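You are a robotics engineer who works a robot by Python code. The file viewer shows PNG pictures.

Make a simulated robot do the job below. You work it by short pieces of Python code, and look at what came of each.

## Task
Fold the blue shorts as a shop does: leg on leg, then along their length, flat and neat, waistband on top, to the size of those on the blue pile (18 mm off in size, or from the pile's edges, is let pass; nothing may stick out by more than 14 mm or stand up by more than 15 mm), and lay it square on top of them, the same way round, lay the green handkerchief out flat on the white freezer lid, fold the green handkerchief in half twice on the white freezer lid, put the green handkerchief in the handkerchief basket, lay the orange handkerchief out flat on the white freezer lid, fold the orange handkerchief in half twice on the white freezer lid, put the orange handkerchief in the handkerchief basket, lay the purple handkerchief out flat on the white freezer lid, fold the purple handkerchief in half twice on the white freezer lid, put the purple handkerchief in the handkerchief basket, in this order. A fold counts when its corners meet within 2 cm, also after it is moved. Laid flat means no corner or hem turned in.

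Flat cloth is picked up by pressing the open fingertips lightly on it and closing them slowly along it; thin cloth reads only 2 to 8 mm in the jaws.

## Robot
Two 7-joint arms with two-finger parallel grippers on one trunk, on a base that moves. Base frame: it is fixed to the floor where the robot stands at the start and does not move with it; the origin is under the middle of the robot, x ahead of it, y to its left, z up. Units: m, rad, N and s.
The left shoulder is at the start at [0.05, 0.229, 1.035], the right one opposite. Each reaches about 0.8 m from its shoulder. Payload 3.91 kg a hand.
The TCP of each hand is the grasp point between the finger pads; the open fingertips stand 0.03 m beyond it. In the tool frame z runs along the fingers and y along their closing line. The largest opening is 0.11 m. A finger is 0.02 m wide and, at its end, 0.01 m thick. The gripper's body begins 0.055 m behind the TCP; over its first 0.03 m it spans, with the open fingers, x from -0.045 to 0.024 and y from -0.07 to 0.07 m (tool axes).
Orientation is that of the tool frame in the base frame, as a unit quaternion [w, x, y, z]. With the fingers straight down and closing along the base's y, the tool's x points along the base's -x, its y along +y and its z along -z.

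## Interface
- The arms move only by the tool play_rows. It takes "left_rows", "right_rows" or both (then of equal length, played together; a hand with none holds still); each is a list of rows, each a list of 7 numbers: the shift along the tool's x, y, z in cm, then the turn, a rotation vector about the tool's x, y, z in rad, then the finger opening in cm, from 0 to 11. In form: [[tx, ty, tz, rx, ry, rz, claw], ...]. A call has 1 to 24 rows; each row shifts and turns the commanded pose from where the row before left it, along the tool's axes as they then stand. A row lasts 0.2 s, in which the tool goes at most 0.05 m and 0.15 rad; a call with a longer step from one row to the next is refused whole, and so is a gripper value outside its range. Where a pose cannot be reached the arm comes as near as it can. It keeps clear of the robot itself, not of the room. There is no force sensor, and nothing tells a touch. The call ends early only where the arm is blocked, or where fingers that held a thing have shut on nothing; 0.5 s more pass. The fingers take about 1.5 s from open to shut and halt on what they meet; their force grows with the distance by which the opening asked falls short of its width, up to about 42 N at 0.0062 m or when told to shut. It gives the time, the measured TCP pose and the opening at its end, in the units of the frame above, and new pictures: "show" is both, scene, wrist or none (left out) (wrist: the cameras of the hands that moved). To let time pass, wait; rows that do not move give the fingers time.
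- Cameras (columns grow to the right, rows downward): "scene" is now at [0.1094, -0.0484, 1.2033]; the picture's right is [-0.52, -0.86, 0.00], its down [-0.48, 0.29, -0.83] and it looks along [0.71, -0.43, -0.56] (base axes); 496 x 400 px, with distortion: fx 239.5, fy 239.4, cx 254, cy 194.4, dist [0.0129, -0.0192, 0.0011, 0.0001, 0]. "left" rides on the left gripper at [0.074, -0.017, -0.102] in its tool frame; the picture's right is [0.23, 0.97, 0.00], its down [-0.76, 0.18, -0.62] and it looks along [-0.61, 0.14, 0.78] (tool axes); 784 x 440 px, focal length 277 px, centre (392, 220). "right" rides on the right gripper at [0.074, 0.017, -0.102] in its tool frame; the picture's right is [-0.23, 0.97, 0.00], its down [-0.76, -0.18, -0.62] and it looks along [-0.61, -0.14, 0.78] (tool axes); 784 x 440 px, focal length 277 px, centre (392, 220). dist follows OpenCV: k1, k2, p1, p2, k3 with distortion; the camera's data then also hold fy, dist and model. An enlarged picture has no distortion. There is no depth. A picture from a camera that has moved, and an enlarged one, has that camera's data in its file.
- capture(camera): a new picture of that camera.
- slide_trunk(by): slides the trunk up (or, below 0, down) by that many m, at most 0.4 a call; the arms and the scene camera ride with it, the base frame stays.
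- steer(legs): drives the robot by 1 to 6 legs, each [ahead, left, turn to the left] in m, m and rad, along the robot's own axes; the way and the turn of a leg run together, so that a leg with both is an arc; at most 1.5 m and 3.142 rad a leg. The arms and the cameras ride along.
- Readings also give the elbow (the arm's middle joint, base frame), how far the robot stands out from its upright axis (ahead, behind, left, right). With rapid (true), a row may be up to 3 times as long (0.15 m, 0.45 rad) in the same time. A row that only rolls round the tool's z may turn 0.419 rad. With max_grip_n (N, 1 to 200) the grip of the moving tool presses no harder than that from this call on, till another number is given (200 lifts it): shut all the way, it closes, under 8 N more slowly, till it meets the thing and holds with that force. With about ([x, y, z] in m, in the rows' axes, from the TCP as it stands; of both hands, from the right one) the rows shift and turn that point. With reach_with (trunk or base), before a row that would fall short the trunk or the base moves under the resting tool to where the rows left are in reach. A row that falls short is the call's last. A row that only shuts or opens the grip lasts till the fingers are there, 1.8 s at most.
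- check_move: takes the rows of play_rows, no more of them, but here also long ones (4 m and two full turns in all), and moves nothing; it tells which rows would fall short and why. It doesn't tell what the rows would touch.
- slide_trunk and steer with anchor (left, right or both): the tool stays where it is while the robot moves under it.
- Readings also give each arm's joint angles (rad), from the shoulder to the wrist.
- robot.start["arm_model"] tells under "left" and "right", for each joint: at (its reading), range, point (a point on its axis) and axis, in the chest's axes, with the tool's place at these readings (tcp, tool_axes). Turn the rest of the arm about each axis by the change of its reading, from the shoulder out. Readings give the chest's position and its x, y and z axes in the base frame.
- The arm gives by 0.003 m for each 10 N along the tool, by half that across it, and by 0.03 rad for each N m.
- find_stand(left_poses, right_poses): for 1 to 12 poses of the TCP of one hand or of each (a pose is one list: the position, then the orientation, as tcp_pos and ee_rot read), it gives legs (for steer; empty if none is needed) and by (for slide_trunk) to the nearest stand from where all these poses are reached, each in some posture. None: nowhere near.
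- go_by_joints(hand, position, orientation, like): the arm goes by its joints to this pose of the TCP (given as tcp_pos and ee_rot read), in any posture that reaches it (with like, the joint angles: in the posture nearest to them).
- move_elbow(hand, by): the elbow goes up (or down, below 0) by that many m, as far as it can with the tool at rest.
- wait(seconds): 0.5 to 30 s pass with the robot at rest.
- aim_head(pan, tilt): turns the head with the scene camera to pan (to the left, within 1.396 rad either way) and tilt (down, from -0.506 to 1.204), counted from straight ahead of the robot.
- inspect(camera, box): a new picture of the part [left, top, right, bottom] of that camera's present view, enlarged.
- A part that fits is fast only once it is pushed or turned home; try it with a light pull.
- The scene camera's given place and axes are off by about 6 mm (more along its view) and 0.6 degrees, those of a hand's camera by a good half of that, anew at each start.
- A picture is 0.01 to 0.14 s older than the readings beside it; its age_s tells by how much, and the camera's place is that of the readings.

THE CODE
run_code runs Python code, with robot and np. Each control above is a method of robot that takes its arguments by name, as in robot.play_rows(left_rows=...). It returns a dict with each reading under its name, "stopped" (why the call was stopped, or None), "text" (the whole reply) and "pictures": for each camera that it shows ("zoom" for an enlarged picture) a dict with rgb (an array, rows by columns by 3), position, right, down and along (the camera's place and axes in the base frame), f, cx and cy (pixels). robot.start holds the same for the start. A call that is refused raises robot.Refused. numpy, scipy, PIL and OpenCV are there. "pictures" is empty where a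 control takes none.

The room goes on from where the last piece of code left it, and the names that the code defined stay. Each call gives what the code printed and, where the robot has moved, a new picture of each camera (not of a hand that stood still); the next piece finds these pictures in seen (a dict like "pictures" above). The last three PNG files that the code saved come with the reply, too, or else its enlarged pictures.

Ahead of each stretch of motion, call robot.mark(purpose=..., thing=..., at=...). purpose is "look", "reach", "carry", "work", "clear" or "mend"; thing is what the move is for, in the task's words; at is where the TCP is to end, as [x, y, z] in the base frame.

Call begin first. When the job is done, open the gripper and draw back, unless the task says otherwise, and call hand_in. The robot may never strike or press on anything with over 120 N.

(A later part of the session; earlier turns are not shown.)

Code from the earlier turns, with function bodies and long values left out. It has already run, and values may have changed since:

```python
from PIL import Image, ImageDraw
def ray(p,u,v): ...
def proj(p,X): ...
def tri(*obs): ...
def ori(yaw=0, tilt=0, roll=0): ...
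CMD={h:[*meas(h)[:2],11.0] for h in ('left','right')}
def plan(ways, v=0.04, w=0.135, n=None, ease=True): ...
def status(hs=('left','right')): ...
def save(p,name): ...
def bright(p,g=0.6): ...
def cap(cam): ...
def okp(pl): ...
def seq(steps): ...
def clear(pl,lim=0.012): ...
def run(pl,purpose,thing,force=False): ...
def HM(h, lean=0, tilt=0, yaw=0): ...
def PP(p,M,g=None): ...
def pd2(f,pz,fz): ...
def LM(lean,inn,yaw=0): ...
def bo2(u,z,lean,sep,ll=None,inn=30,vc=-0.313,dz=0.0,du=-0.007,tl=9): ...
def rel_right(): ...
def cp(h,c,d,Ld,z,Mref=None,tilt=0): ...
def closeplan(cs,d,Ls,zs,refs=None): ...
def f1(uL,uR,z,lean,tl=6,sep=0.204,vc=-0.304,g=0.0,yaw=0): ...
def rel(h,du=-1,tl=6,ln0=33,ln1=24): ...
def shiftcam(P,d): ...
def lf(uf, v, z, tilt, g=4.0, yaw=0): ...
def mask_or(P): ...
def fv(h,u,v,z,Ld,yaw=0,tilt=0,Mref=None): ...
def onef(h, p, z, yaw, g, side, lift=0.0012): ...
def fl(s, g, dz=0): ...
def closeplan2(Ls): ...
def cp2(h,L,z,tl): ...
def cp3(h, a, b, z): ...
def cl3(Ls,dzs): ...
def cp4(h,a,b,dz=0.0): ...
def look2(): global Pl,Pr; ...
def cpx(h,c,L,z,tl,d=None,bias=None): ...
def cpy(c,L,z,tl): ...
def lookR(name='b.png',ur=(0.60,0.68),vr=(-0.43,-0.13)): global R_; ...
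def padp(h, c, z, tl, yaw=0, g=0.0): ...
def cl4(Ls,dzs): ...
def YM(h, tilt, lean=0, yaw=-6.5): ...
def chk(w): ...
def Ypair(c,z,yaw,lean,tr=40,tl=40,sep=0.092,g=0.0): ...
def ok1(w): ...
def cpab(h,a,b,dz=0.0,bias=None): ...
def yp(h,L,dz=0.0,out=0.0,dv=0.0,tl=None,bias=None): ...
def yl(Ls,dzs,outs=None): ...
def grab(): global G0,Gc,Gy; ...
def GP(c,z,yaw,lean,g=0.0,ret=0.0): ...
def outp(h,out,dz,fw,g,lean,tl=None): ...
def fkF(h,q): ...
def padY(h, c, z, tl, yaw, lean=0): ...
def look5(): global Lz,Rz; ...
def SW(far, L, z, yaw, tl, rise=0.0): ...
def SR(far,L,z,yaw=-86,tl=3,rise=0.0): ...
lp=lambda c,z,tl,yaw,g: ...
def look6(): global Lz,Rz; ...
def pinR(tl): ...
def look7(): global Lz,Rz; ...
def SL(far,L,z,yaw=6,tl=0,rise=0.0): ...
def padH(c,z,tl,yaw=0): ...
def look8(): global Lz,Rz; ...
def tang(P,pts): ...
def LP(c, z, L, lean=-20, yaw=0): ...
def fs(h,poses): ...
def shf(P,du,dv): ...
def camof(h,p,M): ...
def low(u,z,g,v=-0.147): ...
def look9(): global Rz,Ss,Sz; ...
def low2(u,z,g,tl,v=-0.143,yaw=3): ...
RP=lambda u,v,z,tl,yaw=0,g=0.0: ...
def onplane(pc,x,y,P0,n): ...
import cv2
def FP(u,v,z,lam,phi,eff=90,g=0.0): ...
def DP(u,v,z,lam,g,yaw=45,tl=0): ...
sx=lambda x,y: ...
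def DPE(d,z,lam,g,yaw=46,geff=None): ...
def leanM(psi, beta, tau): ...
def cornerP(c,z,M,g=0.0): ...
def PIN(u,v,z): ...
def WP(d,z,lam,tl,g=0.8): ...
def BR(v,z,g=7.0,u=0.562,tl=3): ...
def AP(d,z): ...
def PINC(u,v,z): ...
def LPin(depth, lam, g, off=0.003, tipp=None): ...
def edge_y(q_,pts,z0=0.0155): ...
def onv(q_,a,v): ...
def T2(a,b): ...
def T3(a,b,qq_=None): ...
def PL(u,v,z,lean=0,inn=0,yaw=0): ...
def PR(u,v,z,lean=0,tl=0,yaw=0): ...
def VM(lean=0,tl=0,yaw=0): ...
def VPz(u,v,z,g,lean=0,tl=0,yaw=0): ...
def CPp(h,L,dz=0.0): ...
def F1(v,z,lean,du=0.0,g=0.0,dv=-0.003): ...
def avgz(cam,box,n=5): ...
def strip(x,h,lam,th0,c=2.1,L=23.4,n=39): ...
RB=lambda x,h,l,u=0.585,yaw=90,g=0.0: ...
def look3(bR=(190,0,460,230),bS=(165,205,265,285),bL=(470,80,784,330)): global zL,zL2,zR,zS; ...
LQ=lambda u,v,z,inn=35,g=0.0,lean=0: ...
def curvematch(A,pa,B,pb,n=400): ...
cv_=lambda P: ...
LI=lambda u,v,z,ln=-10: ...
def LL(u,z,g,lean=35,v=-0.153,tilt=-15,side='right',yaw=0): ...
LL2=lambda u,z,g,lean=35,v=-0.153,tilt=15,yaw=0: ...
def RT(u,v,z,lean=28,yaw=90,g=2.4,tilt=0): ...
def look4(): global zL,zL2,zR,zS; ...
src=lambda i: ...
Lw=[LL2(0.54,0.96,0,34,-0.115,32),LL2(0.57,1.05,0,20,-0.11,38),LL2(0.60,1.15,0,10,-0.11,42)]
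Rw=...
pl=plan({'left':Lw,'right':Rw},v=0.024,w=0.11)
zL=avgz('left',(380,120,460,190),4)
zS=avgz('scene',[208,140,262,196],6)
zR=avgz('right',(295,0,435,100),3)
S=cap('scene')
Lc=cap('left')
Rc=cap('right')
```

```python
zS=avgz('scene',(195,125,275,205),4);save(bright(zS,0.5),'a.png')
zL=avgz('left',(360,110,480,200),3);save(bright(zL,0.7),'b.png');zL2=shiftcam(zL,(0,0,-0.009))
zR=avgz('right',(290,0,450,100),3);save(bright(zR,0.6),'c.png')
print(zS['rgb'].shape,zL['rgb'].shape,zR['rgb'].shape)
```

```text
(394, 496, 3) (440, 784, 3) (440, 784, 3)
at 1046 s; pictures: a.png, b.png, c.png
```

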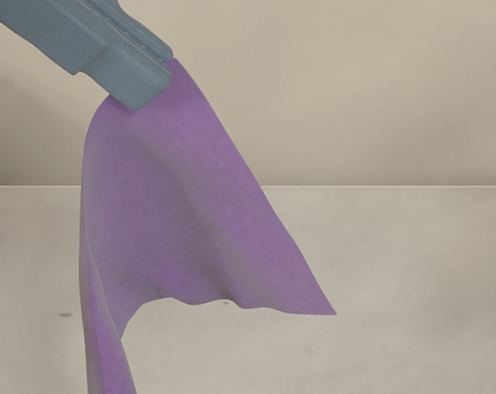

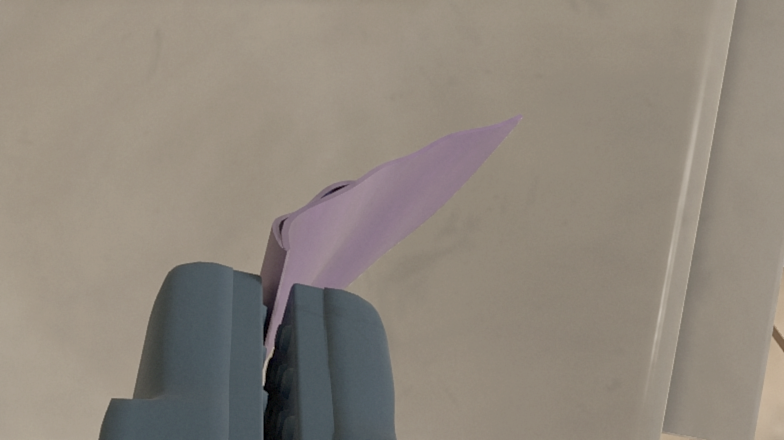

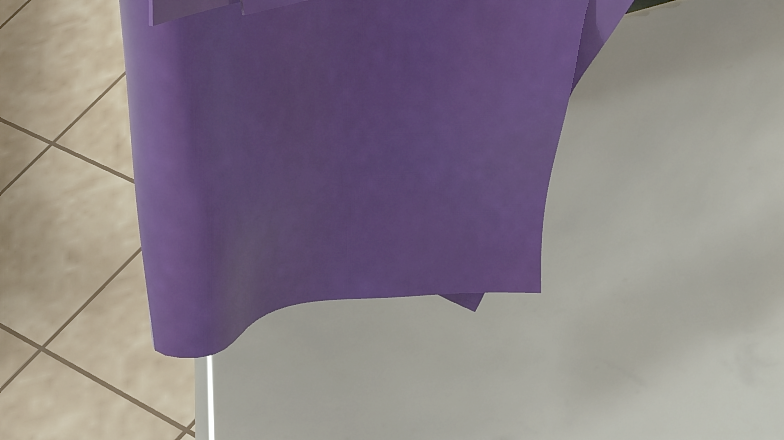

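```python
print('c3',tri((zS,336,315),(zL2,522,114)))
print('c3',tri((zS,336,315),(zL2,522,114),(zR,152,25)))
print('c3',tri((zS,336,315),(zR,152,25)))
print('top',tri((zS,176,58),(zL2,288,250)))
c3=tri((zS,336,315),(zL2,522,114),(zR,152,25))[0]
# edges
hemS=[(176,58),(200,90),(230,138),(262,186),(300,248),(336,315)]
print(curvematch(zL2,[(450,134),(400,157),(360,178),(320,195)],zS,hemS))
botS=[(336,315),(280,312),(245,308),(225,299),(195,305),(165,297),(135,308),(122,335)]
print(curvematch(zR,[(200,12),(235,3),(243,14),(280,8),(310,1)],zS,botS))
for q in [(243,14)]:
    o,d=ray(zR,*q);X=o+np.arange(0.15,0.3,0.01)[:,None]*d;print(np.c_[X,proj(zS,X)].round(3))
print(zR['position'],zS['position'],zL2['position'])
zR2=avgz('right',(305,0,375,40),3);save(bright(zR2,0.6),'c.png')
```

```text
c3 (array([ 0.5637, -0.1801,  1.0614]), [0.0005, 0.0005])
c3 (array([ 0.5668, -0.18  ,  1.0595]), [0.0006, 0.0035, 0.0037])
c3 (array([ 0.5697, -0.1799,  1.0583]), [0.0014, 0.0014])
top (array([ 0.5963, -0.1193,  1.1627]), [0.0004, 0.0004])
[[ 0.5785 -0.1554  1.1077  0.    ]
 [ 0.5854 -0.1454  1.1223  0.    ]
 [ 0.5902 -0.1378  1.1334  0.    ]
 [ 0.5945 -0.1319  1.1422  0.    ]]
[[ 0.5756 -0.1673  1.0527  0.    ]
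 [ 0.5803 -0.1612  1.0492  0.    ]
 [ 0.5813 -0.1629  1.0483  0.    ]
 [ 0.5865 -0.1572  1.0444  0.    ]
 [ 0.591  -0.1519  1.0413  0.    ]]
[[  0.598  -0.256   1.098 514.71  195.146]
 [  0.596  -0.247   1.094 493.458 206.562]
 [  0.595  -0.238   1.089 472.365 217.892]
 [  0.593  -0.23    1.084 451.43  229.137]
 [  0.592  -0.221   1.08  430.651 240.299]
 [  0.59   -0.212   1.075 410.026 251.377]
 [  0.589  -0.204   1.07  389.553 262.374]
 [  0.587  -0.195   1.066 369.232 273.29 ]
 [  0.585  -0.186   1.061 349.059 284.125]
 [  0.584  -0.178   1.056 329.035 294.881]
 [  0.582  -0.169   1.052 309.156 305.559]
 [  0.581  -0.16    1.047 289.421 316.159]
 [  0.579  -0.151   1.042 269.83  326.683]
 [  0.578  -0.143   1.037 250.379 337.131]
 [  0.576  -0.134   1.033 231.069 347.503]]
[ 0.6211 -0.3863  1.1686] [ 0.1846 -0.1803  1.3787] [ 0.5902 -0.0795  1.298 ]
at 1046 s; pictures: c.png
```

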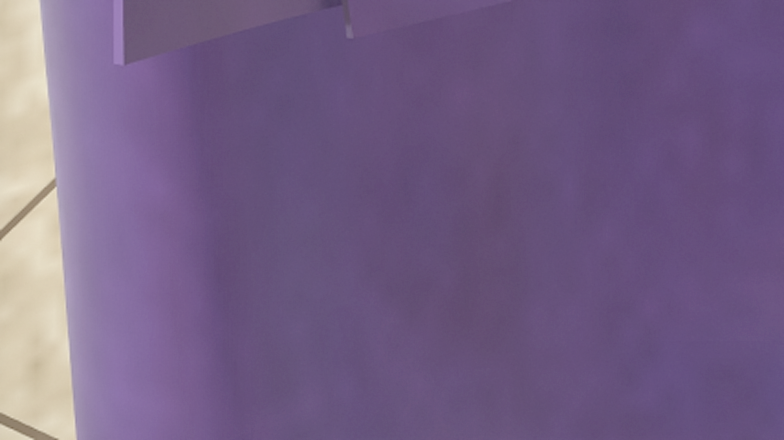

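```python
c3=np.array((0.5665,-0.180,1.0597))
MG=ori(56,86);fz=MG[:,2];print(fz,MG[:,1],MG[:,0])
gB=c3+0.012*fz
pl=plan({'right':[PP(gB-0.09*fz+np.array([0.02,-0.015,-0.005]),ori(66,78),2.8),PP(gB-0.04*fz,MG,2.6)]},v=0.03,w=0.11)
print(okp(plan({'right':[PP(gB-0.04*fz,MG,2.6),PP(gB,MG,2.6)]})))
ok=run(pl,'reach','purple handkerchief')
zS=avgz('scene',(215,150,285,220),4);save(bright(zS,0.5),'a.png')
zL=avgz('left',(380,80,540,200),3);save(bright(zL,0.7),'b.png');zL2=shiftcam(zL,(0,0,-0.009))
zR=avgz('right',(290,60,490,200),3);save(bright(zR,0.6),'c.png')
status(['right'])
```

```text
[ 0.5578  0.827  -0.0698] [ 0.829  -0.5592  0.    ] [0.039  0.0578 0.9976]
ok
ok 7 {'hands': 0.161}
right pos [ 0.5336 -0.2264  1.0631] err mm [-0.6  1.5 -0.6] rot err 0.005 gap 0.0275 q [0.963, 0.922, -1.37, 2.073, -0.538, -0.154, -1.473] elb [ 0.2826 -0.6448  1.1092]
base [ 0.0684 -0.1811] -0.007 chest z 1.2217 out [0.58, 0.3, 0.49, 0.53] t 1047.4
right pos [ 0.5336 -0.2264  1.0631] err mm [-0.6  1.5 -0.6] rot err 0.005 gap 0.0275 q [0.963, 0.922, -1.37, 2.073, -0.538, -0.154, -1.473] elb [ 0.2826 -0.6448  1.1092]
base [ 0.0684 -0.1811] -0.007 chest z 1.2217 out [0.58, 0.3, 0.49, 0.53] t 1047.4
at 1048 s; pictures: scene, right, a.png, b.png, c.png
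```

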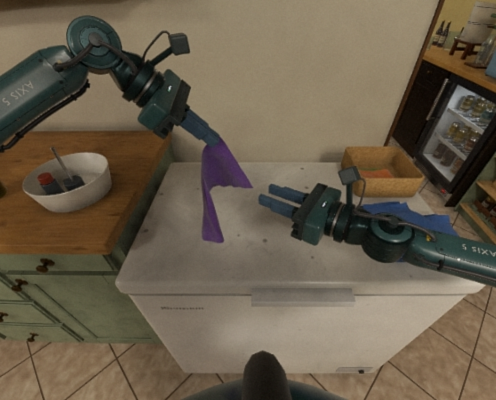

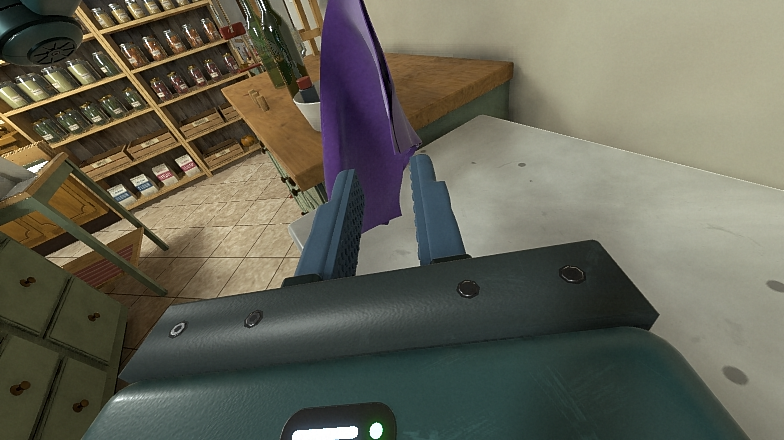

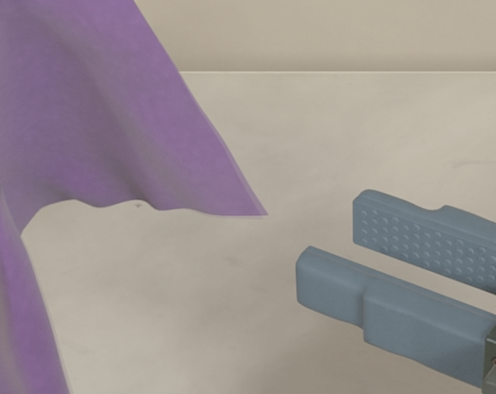

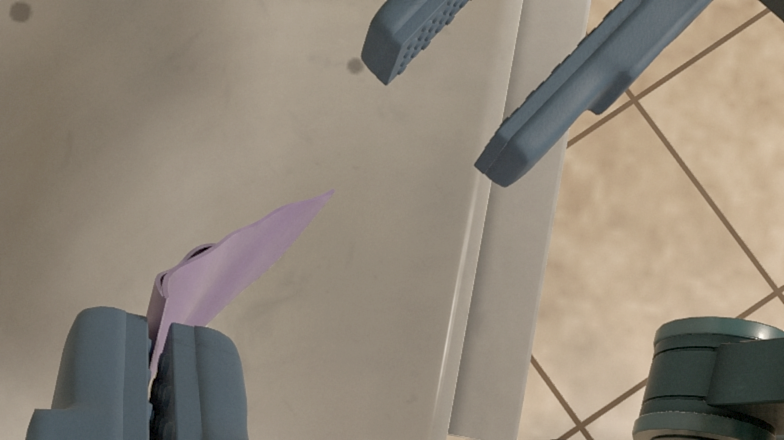

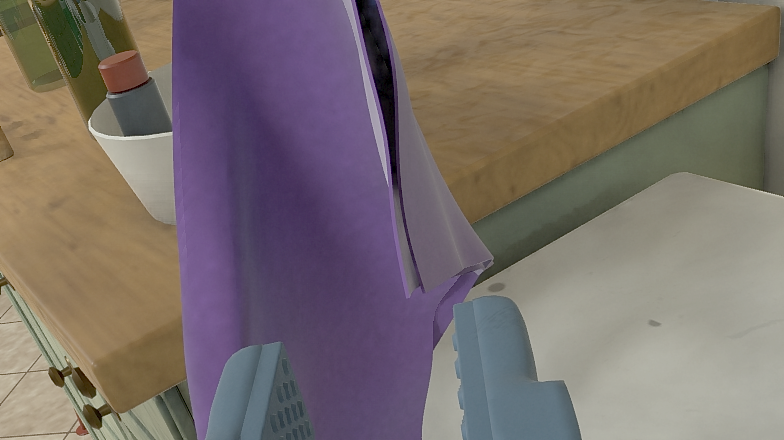

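```python
zR3=avgz('right',(370,115,440,170),3);save(bright(zR3,0.6),'c.png')
zS=avgz('scene',(228,165,272,200),1);save(bright(zS,0.5),'a.png')
print('c3',tri((zR2,119,64),(zR,408,297)));print('c4',tri((zR2,349,38),(zR,423,292)))
```

```text
c3 (array([ 0.5709, -0.1826,  1.0603]), [0.0006, 0.0006])
c4 (array([ 0.5822, -0.169 ,  1.0509]), [0.0005, 0.0005])
at 1048 s; pictures: c.png, a.png
```

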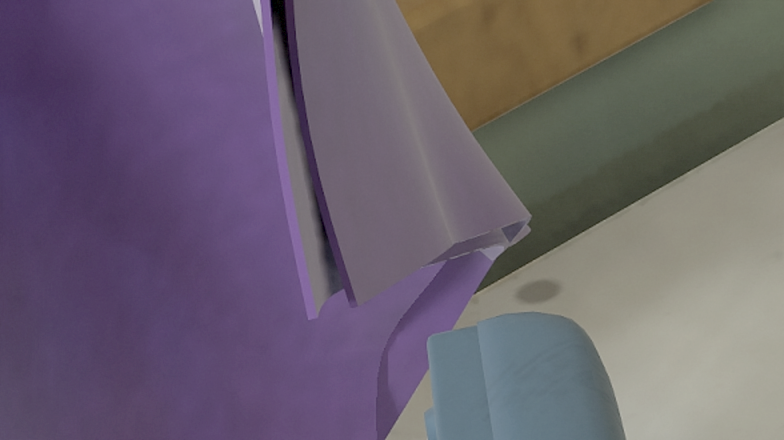

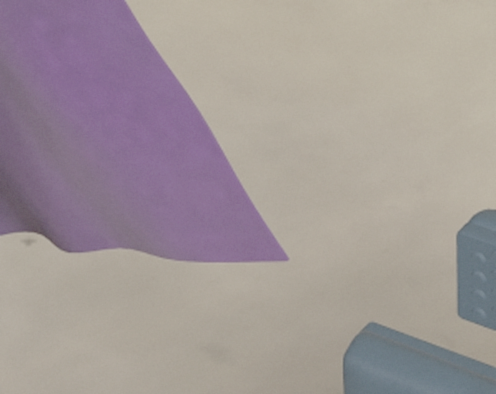

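```python
print(tri((zS,288,260),(zR3,312,318)))
c3=np.array((0.5705,-0.1822,1.0603))
gB=c3+0.0128*fz+np.array([0,0,0.002])+np.array([0.0006,-0.0015,0.0006])
pl=plan({'right':[PP(gB,MG,2.0)]},v=0.013)
ok=run(pl,'reach','purple handkerchief')
zS=avgz('scene',(228,165,272,200),1);save(bright(zS,0.5),'a.png')
zL=avgz('left',(400,105,480,165),1);save(bright(zL,0.7),'b.png');zL2=shiftcam(zL,(0,0,-0.009))
zR=avgz('right',(335,125,445,200),1);save(bright(zR,0.6),'c.png')
```

```text
(array([ 0.5709, -0.1819,  1.0586]), [0.0006, 0.0006])
ok 4 {'hands': 0.133}
right pos [ 0.5607 -0.1967  1.0635] err mm [-0.8  1.2 -0.6] rot err 0.004 gap 0.0194 q [1.051, 0.798, -1.431, 1.96, -0.501, -0.171, -1.477] elb [ 0.3155 -0.6186  1.109 ]
base [ 0.0684 -0.1811] -0.007 chest z 1.2217 out [0.58, 0.3, 0.49, 0.5] t 1049.3
at 1049 s; pictures: scene, right, a.png, b.png, c.png
```

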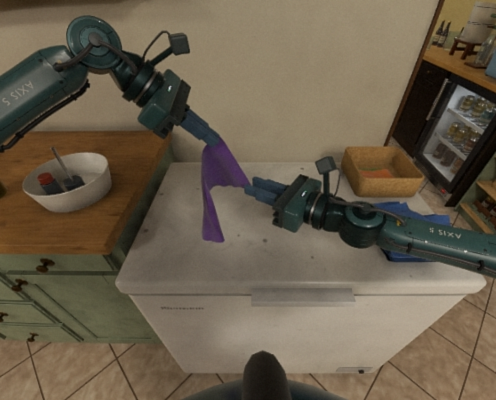

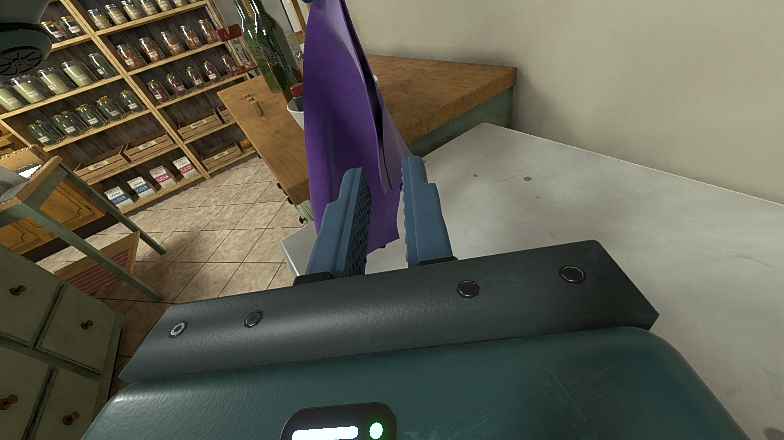

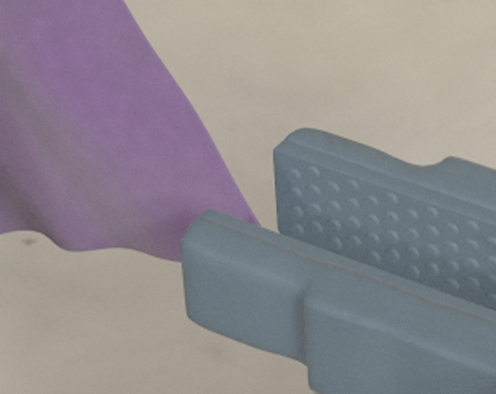

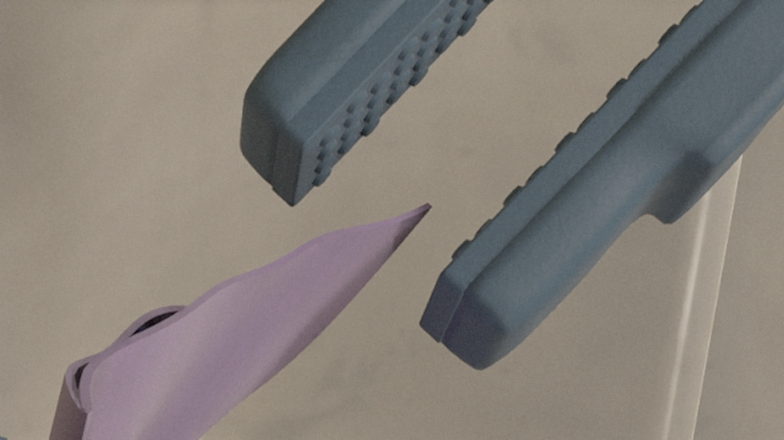

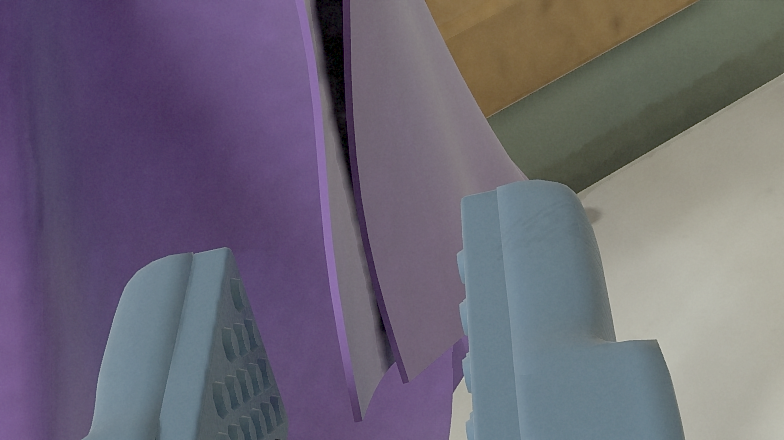

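```python
gB2=gB+0.002*fz
run({'right':[PP(gB2,MG,g) for g in (1.8,1.2,0.6,0.0,0.0)]},'reach','purple handkerchief')
zS=avgz('scene',(228,165,272,200),1);save(bright(zS,0.5),'a.png')
zL=avgz('left',(400,105,480,165),1);save(bright(zL,0.7),'b.png');zL2=shiftcam(zL,(0,0,-0.009))
zR=avgz('right',(335,125,445,200),1);save(bright(zR,0.6),'c.png')
```

```text
ok 5 {'hands': 0.132}
right pos [ 0.5617 -0.1953  1.0634] err mm [-0.9  1.  -0.6] rot err 0.004 gap 0.0017 q [1.052, 0.794, -1.433, 1.955, -0.499, -0.173, -1.477] elb [ 0.3162 -0.6174  1.1101]
base [ 0.0684 -0.1811] -0.007 chest z 1.2217 out [0.58, 0.3, 0.49, 0.5] t 1050.6
at 1051 s; pictures: scene, right, a.png, b.png, c.png
```

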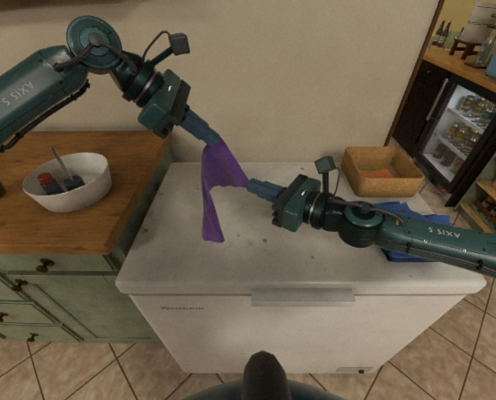

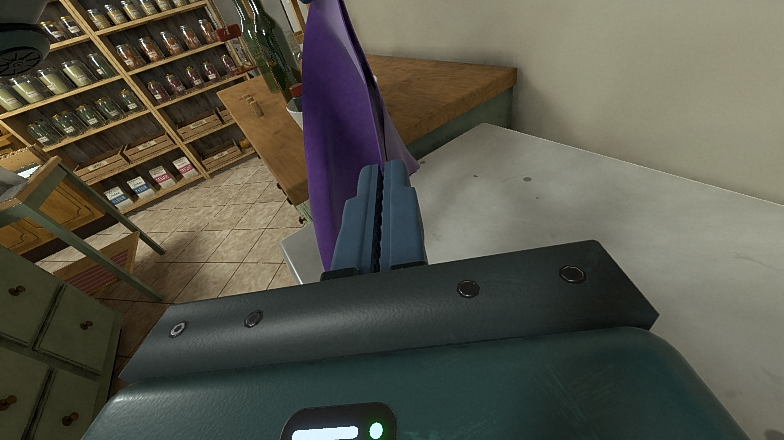

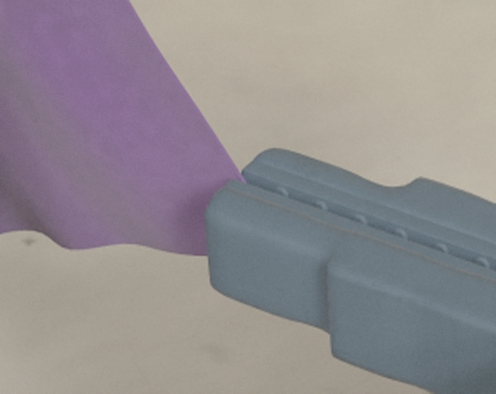

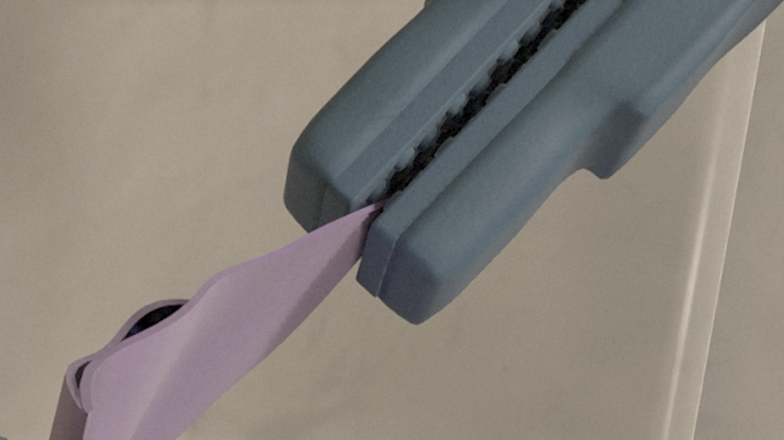

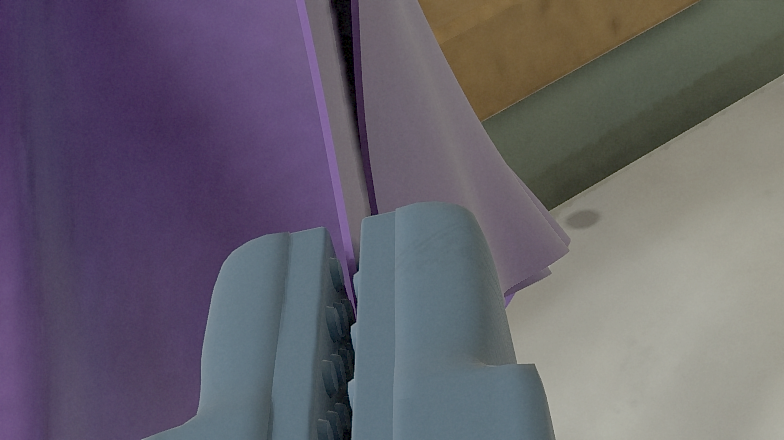

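```python
wr=[PP((0.595,-0.200,1.125),ori(70,68),0.0),PP((0.62,-0.215,1.215),HM('right',0,35),0.0)]
wl=[LL2(0.605,1.14,0,6,-0.115,46),LL2(0.62,1.125,0,0,-0.150,55)]
pl=plan({'left':wl,'right':wr},v=0.025,w=0.11)
print(np.round([np.linalg.norm((a[0]+0.03*a[1][:,2]-np.array([0,0,0.009]))-(c[0]+0.03*c[1][:,2])) for a,c in zip(pl['left'],pl['right'])],3))
print(np.linalg.norm((CMD['left'][0]+0.03*CMD['left'][1][:,2]-np.array([0,0,0.009]))-(CMD['right'][0]+0.03*CMD['right'][1][:,2])))
print(okp(pl),clear(pl))
```

```text
[0.101 0.094 0.09  0.086 0.085 0.087 0.091 0.097 0.104 0.111]
0.10941136204748518
ok {'hands': 0.103}
at 1051 s; pictures: scene
```

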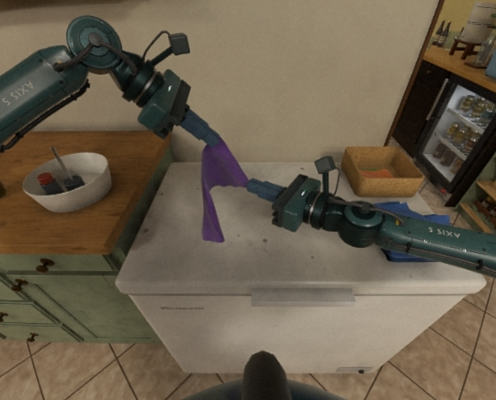

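```python
wr=[PP((0.595,-0.208,1.125),ori(70,68),0.0),PP((0.62,-0.215,1.215),HM('right',0,35),0.0)]
wl=[LL2(0.605,1.14,0,6,-0.113,46),LL2(0.62,1.135,0,0,-0.153,55)]
pl=plan({'left':wl,'right':wr},v=0.022,w=0.1)
print(np.round([np.linalg.norm((a[0]+0.03*a[1][:,2]-np.array([0,0,0.009]))-(c[0]+0.03*c[1][:,2])) for a,c in zip(pl['left'],pl['right'])],3))
ok=run(pl,'mend','purple handkerchief')
zS=avgz('scene',(190,70,320,250),1);Image.fromarray(cv2.resize(bright(zS,0.5)['rgb'],None,fx=2,fy=2,interpolation=cv2.INTER_CUBIC)).save('a.png')
zL=avgz('left',(290,60,520,250),1);save(bright(zL,0.7),'b.png');zL2=shiftcam(zL,(0,0,-0.009))
zR=avgz('right',(270,60,520,250),1);save(bright(zR,0.6),'c.png')
```

```text
[0.103 0.1   0.099 0.097 0.094 0.092 0.092 0.093 0.095 0.098 0.101]
ok 11 {'hands': 0.105}
left pos [ 0.6198 -0.1294  1.1622] err mm [-0.2 -0.9  1. ] rot err 0.006 gap 0.0017 q [1.386, 0.559, -1.1, 1.332, -1.094, 1.239, -0.878] elb [0.3878 0.1969 1.1821]
right pos [ 0.6193 -0.2303  1.2375] err mm [-0.7  1.9 -2.1] rot err 0.008 gap 0.0017 q [2.204, 0.328, -2.171, 1.129, -0.361, 1.216, -1.072] elb [ 0.3626 -0.4951  1.391 ]
base [ 0.0685 -0.1812] -0.007 chest z 1.223 out [0.61, 0.3, 0.45, 0.39] t 1053.3
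at 1055 s; pictures: scene, right, left, a.png, b.png, c.png
```

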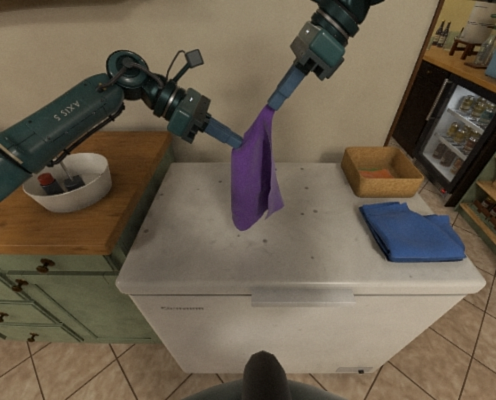

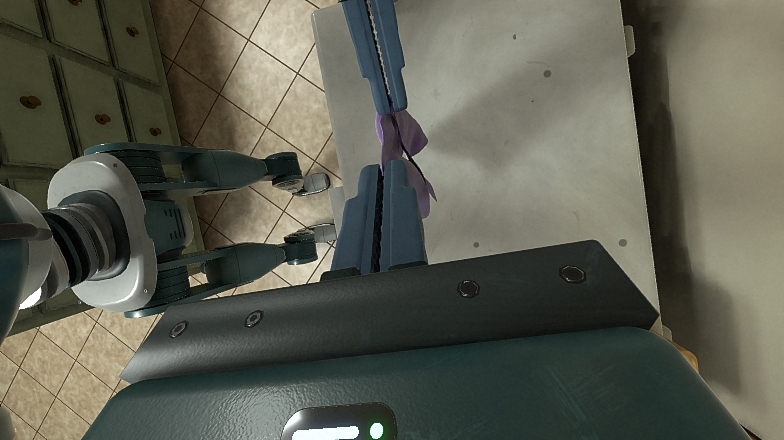

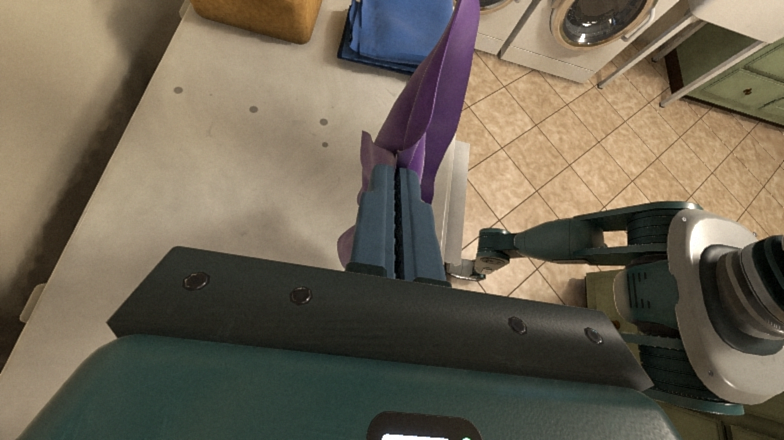

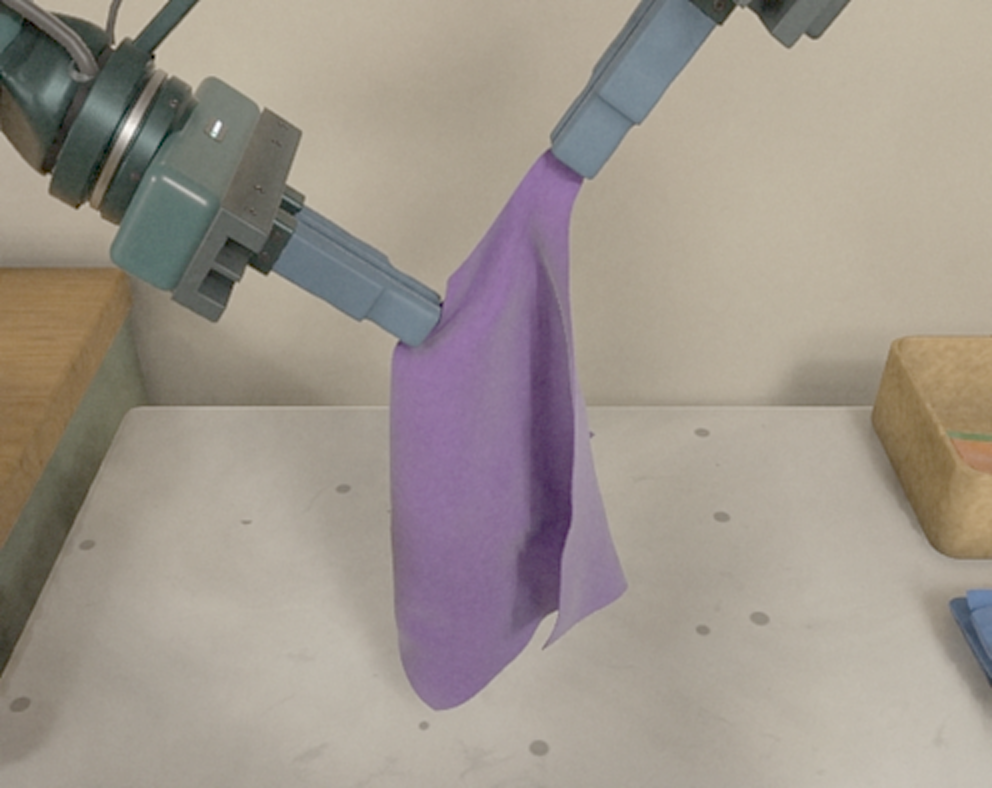

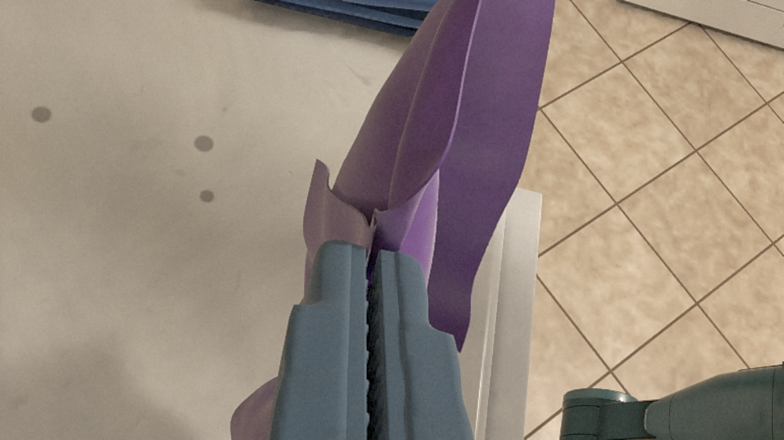

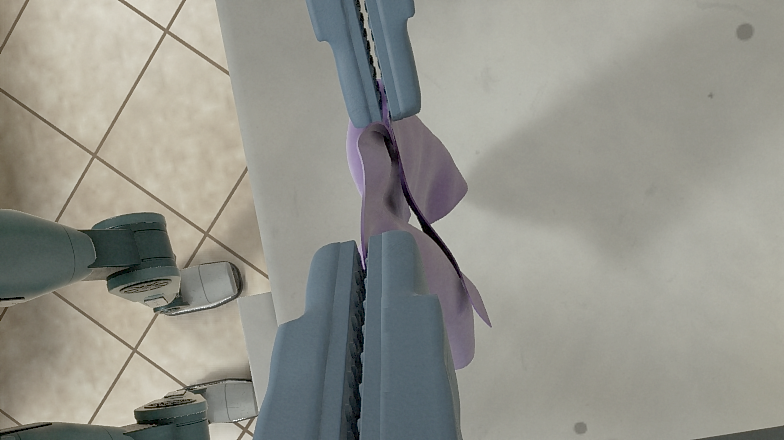

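```python
p0,M0,_=CMD['left']
pl=seq([({'left':[(p0,M0,g) for g in (0.7,1.4,2.0)]},dict(raw=True)),
        ({'left':[(p0-0.03*M0[:,2],M0,2.6),LL2(0.60,1.10,0,0,-0.09,66)[:2]+(3.0,),PP((0.585,-0.085,1.02),HM('left',0,78),3.0)]},dict(v=0.03,w=0.11))])
ok=run(pl,'mend','purple handkerchief')
last=robot.wait(seconds=1.5)
zS=avgz('scene',(200,90,340,270),1);Image.fromarray(cv2.resize(bright(zS,0.5)['rgb'],None,fx=2,fy=2,interpolation=cv2.INTER_CUBIC)).save('a.png')
zL=avgz('left',(250,0,560,200),1);save(bright(zL,0.7),'b.png');zL2=shiftcam(zL,(0,0,-0.009))
zR=avgz('right',(270,80,520,270),1);save(bright(zR,0.6),'c.png')
```

```text
ok 10 {'hands': 0.106}
left pos [ 0.5848 -0.0554  1.0258] err mm [-0.2  0.3 -0.4] rot err 0.001 gap 0.029 q [0.829, 0.728, -0.874, 1.361, -0.787, 1.147, -1.45] elb [0.3062 0.2424 1.069 ]
base [ 0.0684 -0.1811] -0.007 chest z 1.223 out [0.61, 0.3, 0.5, 0.39] t 1058.1
at 1060 s; pictures: scene, left, a.png, b.png, c.png
```

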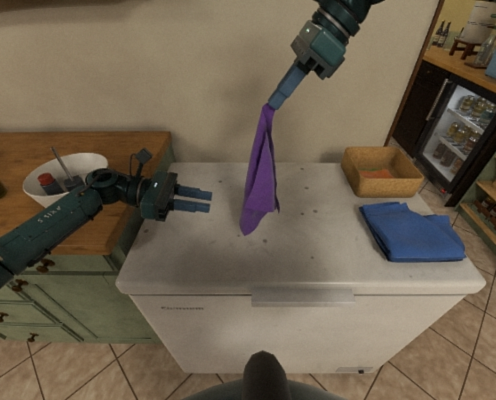

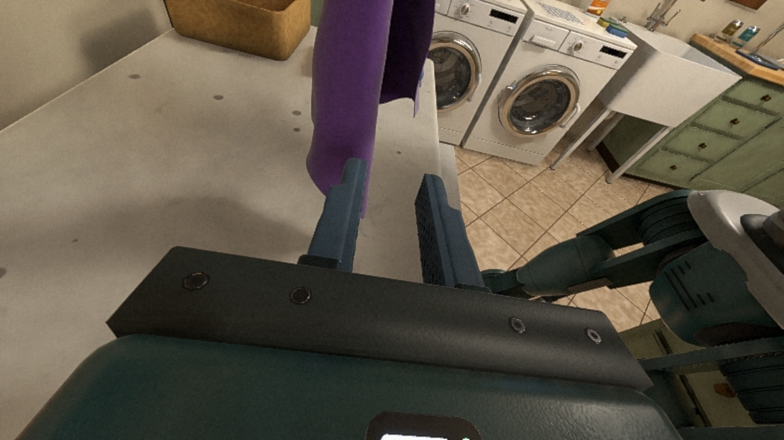

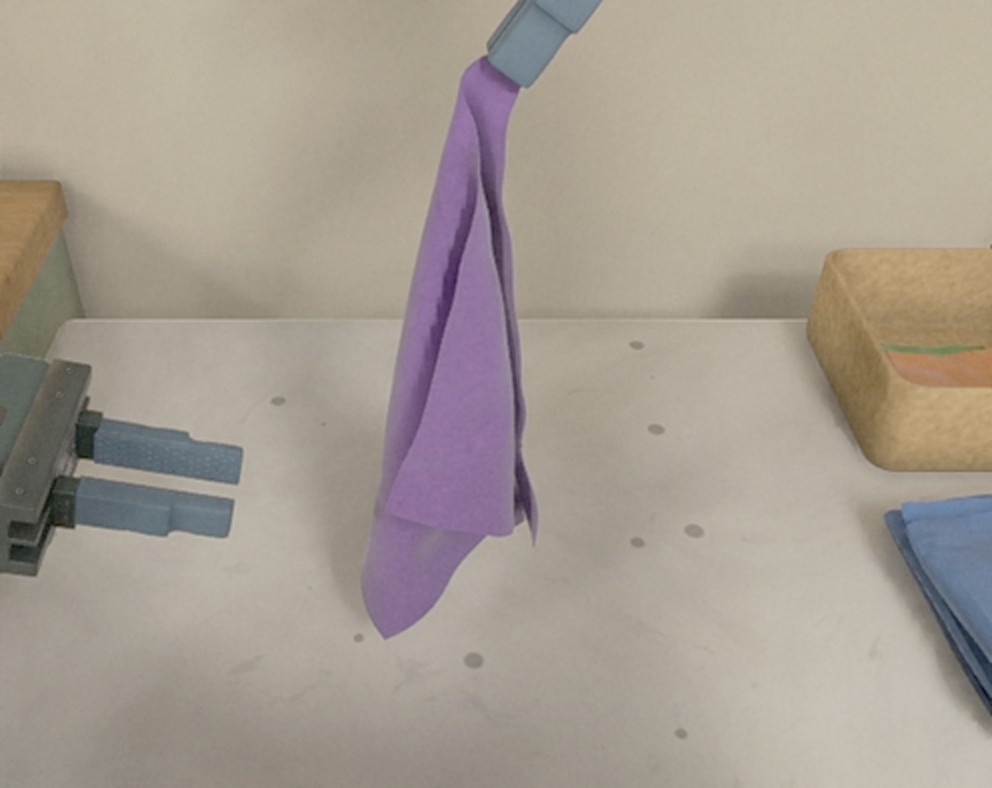

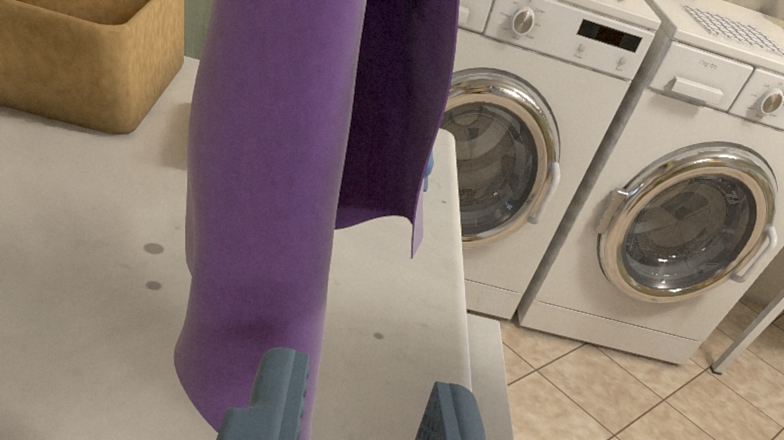

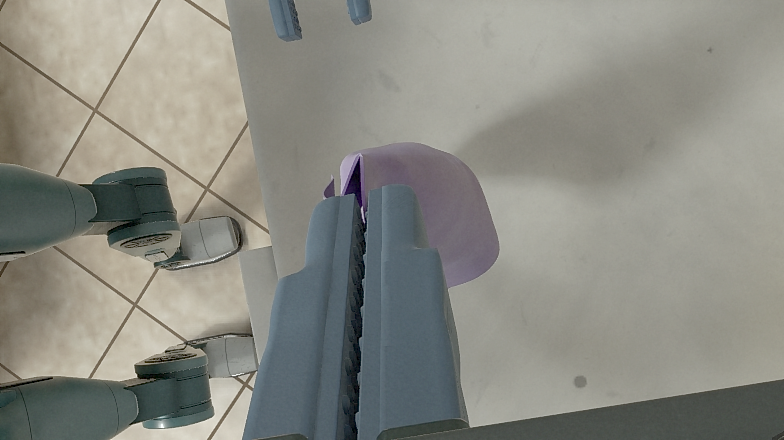

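```python
print(tri((zS,386/2,513/2),(zL2,412,258)))
zSa=zS
z1=avgz('scene',(245,95,300,165),3);Image.fromarray(cv2.resize(bright(z1,0.5)['rgb'],None,fx=2,fy=2,interpolation=cv2.INTER_CUBIC)).save('a.png')
z2=avgz('scene',(230,175,295,240),3);Image.fromarray(cv2.resize(bright(z2,0.5)['rgb'],None,fx=2,fy=2,interpolation=cv2.INTER_CUBIC)).save('b.png')
zL=avgz('left',(350,0,470,130),3);save(bright(zL,0.5),'c.png');zL2=shiftcam(zL,(0,0,-0.009))
```

```text
(array([ 0.5692, -0.1629,  1.0067]), [0.001, 0.001])
at 1060 s; pictures: a.png, b.png, c.png
```

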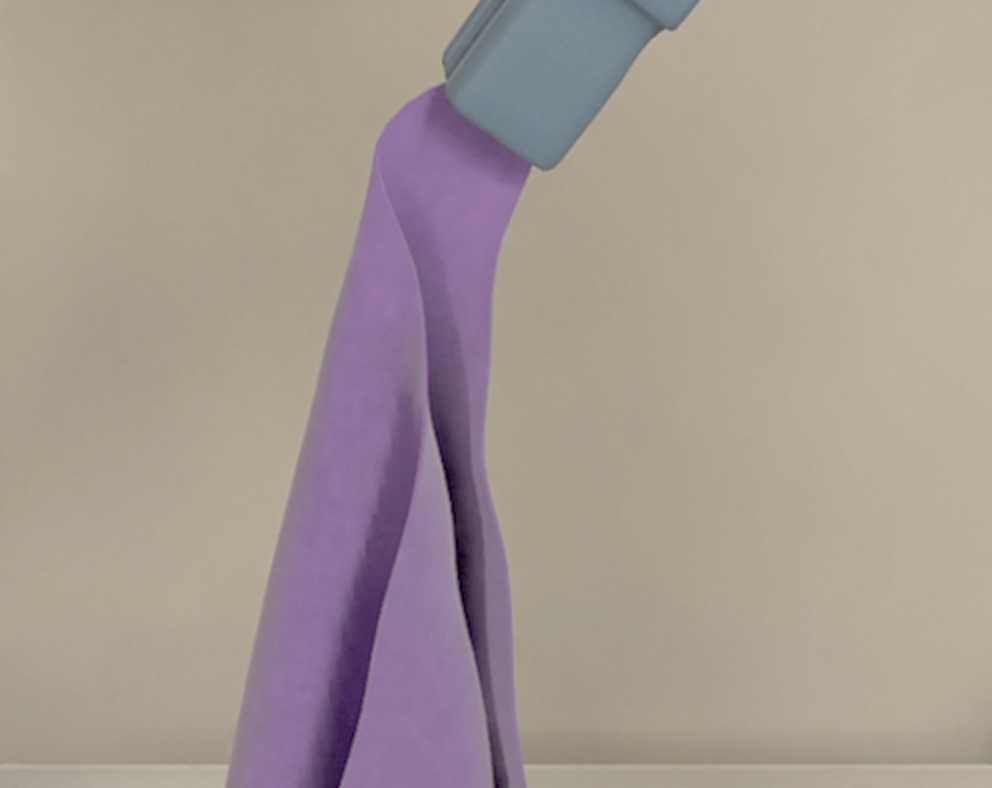

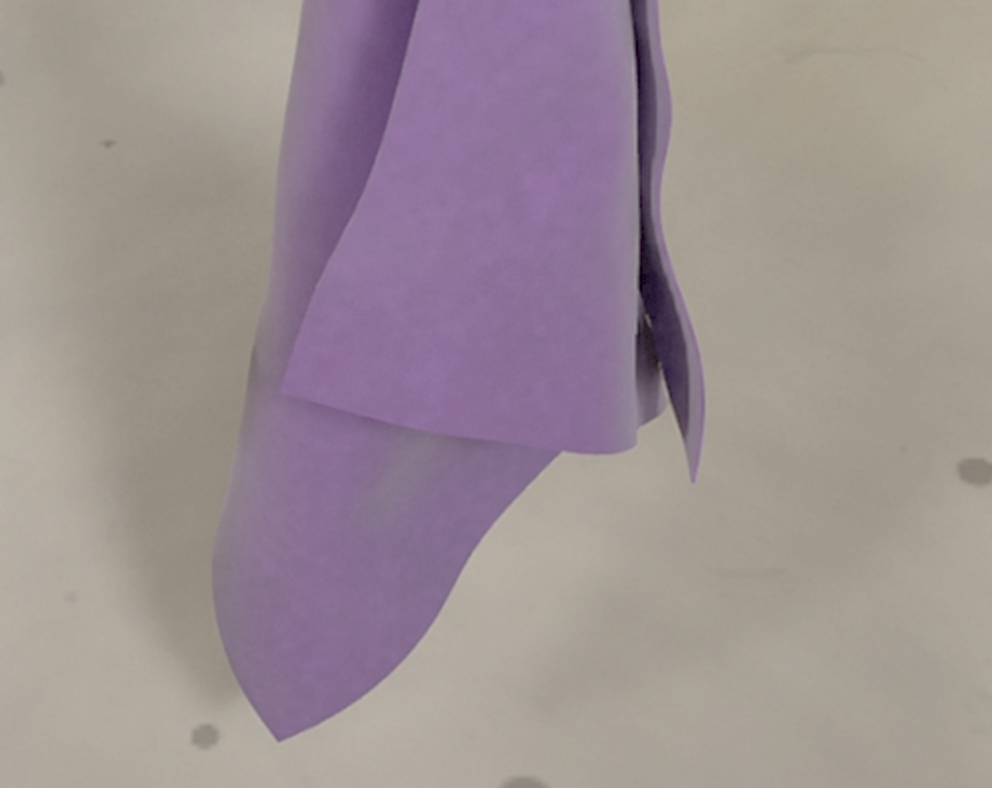

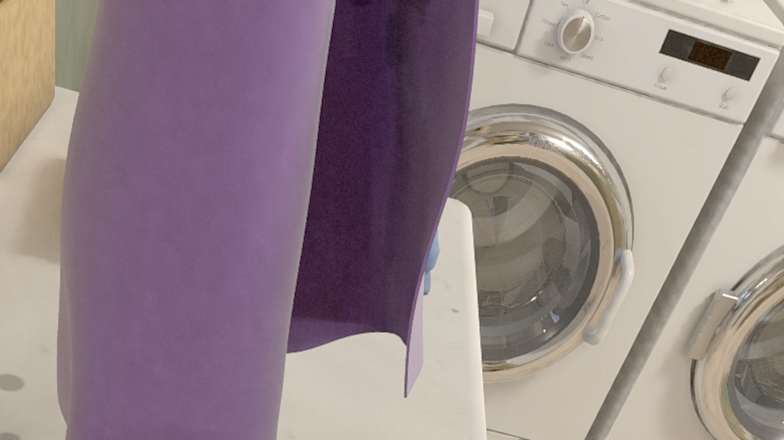

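```python
c4,e=tri((z2,282/2,392/2),(zL2,406,397));print(c4,e)
hemL=[(406,397),(407,350),(412,315),(422,275),(445,210),(465,130),(477,30)]
H_=curvematch(z2,[(300/2,335/2),(322/2,275/2),(360/2,198/2),(385/2,135/2),(405/2,55/2)],zL2,hemL);print(H_)
botL=[(406,397),(415,380),(422,365),(422,350),(405,338),(385,332)]
B_=curvematch(z2,[(350/2,411/2),(420/2,428/2),(500/2,441/2),(560/2,450/2)],zL2,botL);print(B_)
print(zL2['position'])
```

```text
[ 0.569  -0.1631  1.0065] [0.0012, 0.0012]
[[ 0.5723 -0.166   1.0164  0.    ]
 [ 0.5732 -0.1702  1.0303  0.    ]
 [ 0.572  -0.1772  1.0494  0.    ]
 [ 0.5734 -0.1816  1.0625  0.    ]
 [ 0.577  -0.1841  1.0721  0.0041]]
[[ 0.5679 -0.175   1.0011  0.    ]
 [ 0.5648 -0.1879  0.9997  0.    ]
 [ 0.5628 -0.2027  0.9982  0.    ]
 [ 0.564  -0.2139  0.9945  0.    ]]
[0.6018 0.0267 1.113 ]
at 1060 s; pictures: none, as the robot has not moved
```

```python
ML_=HM('left',0,92,-7);fl=ML_[:,2];print(fl,ML_[:,1])
gL=c4+np.array([0.0005,0,0.009+0.002])+0.014*fl
pl=plan({'left':[PP(gL-0.038*fl,ML_,2.2)]},v=0.025,w=0.11)
print(okp(plan({'left':[PP(gL-0.04*fl,ML_,2.2),PP(gL,ML_,2.0)]})))
ok=run(pl,'reach','purple handkerchief')
zS=avgz('scene',(210,175,290,240),1);save(bright(zS,0.5),'a.png')
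zL=avgz('left',(330,90,470,200),1);save(bright(zL,0.6),'b.png');zLb=zL2;zL2=shiftcam(zL,(0,0,-0.009))
zR=avgz('right',(330,90,430,180),1);save(bright(zR,0.6),'c.png')
```

```text
[-0.1218 -0.9919  0.0349] [-0.9925  0.1219  0.    ]
ok
ok 3 {'hands': 0.232}
left pos [ 0.5755 -0.1099  1.0152] err mm [-0.6 -0.4 -0.4] rot err 0.005 gap 0.022 q [0.766, 0.518, -0.827, 1.19, -0.665, 1.267, -1.627] elb [0.3204 0.1893 1.033 ]
base [ 0.0685 -0.1812] -0.007 chest z 1.223 out [0.61, 0.3, 0.44, 0.39] t 1061.0
at 1062 s; pictures: scene, left, a.png, b.png, c.png
```

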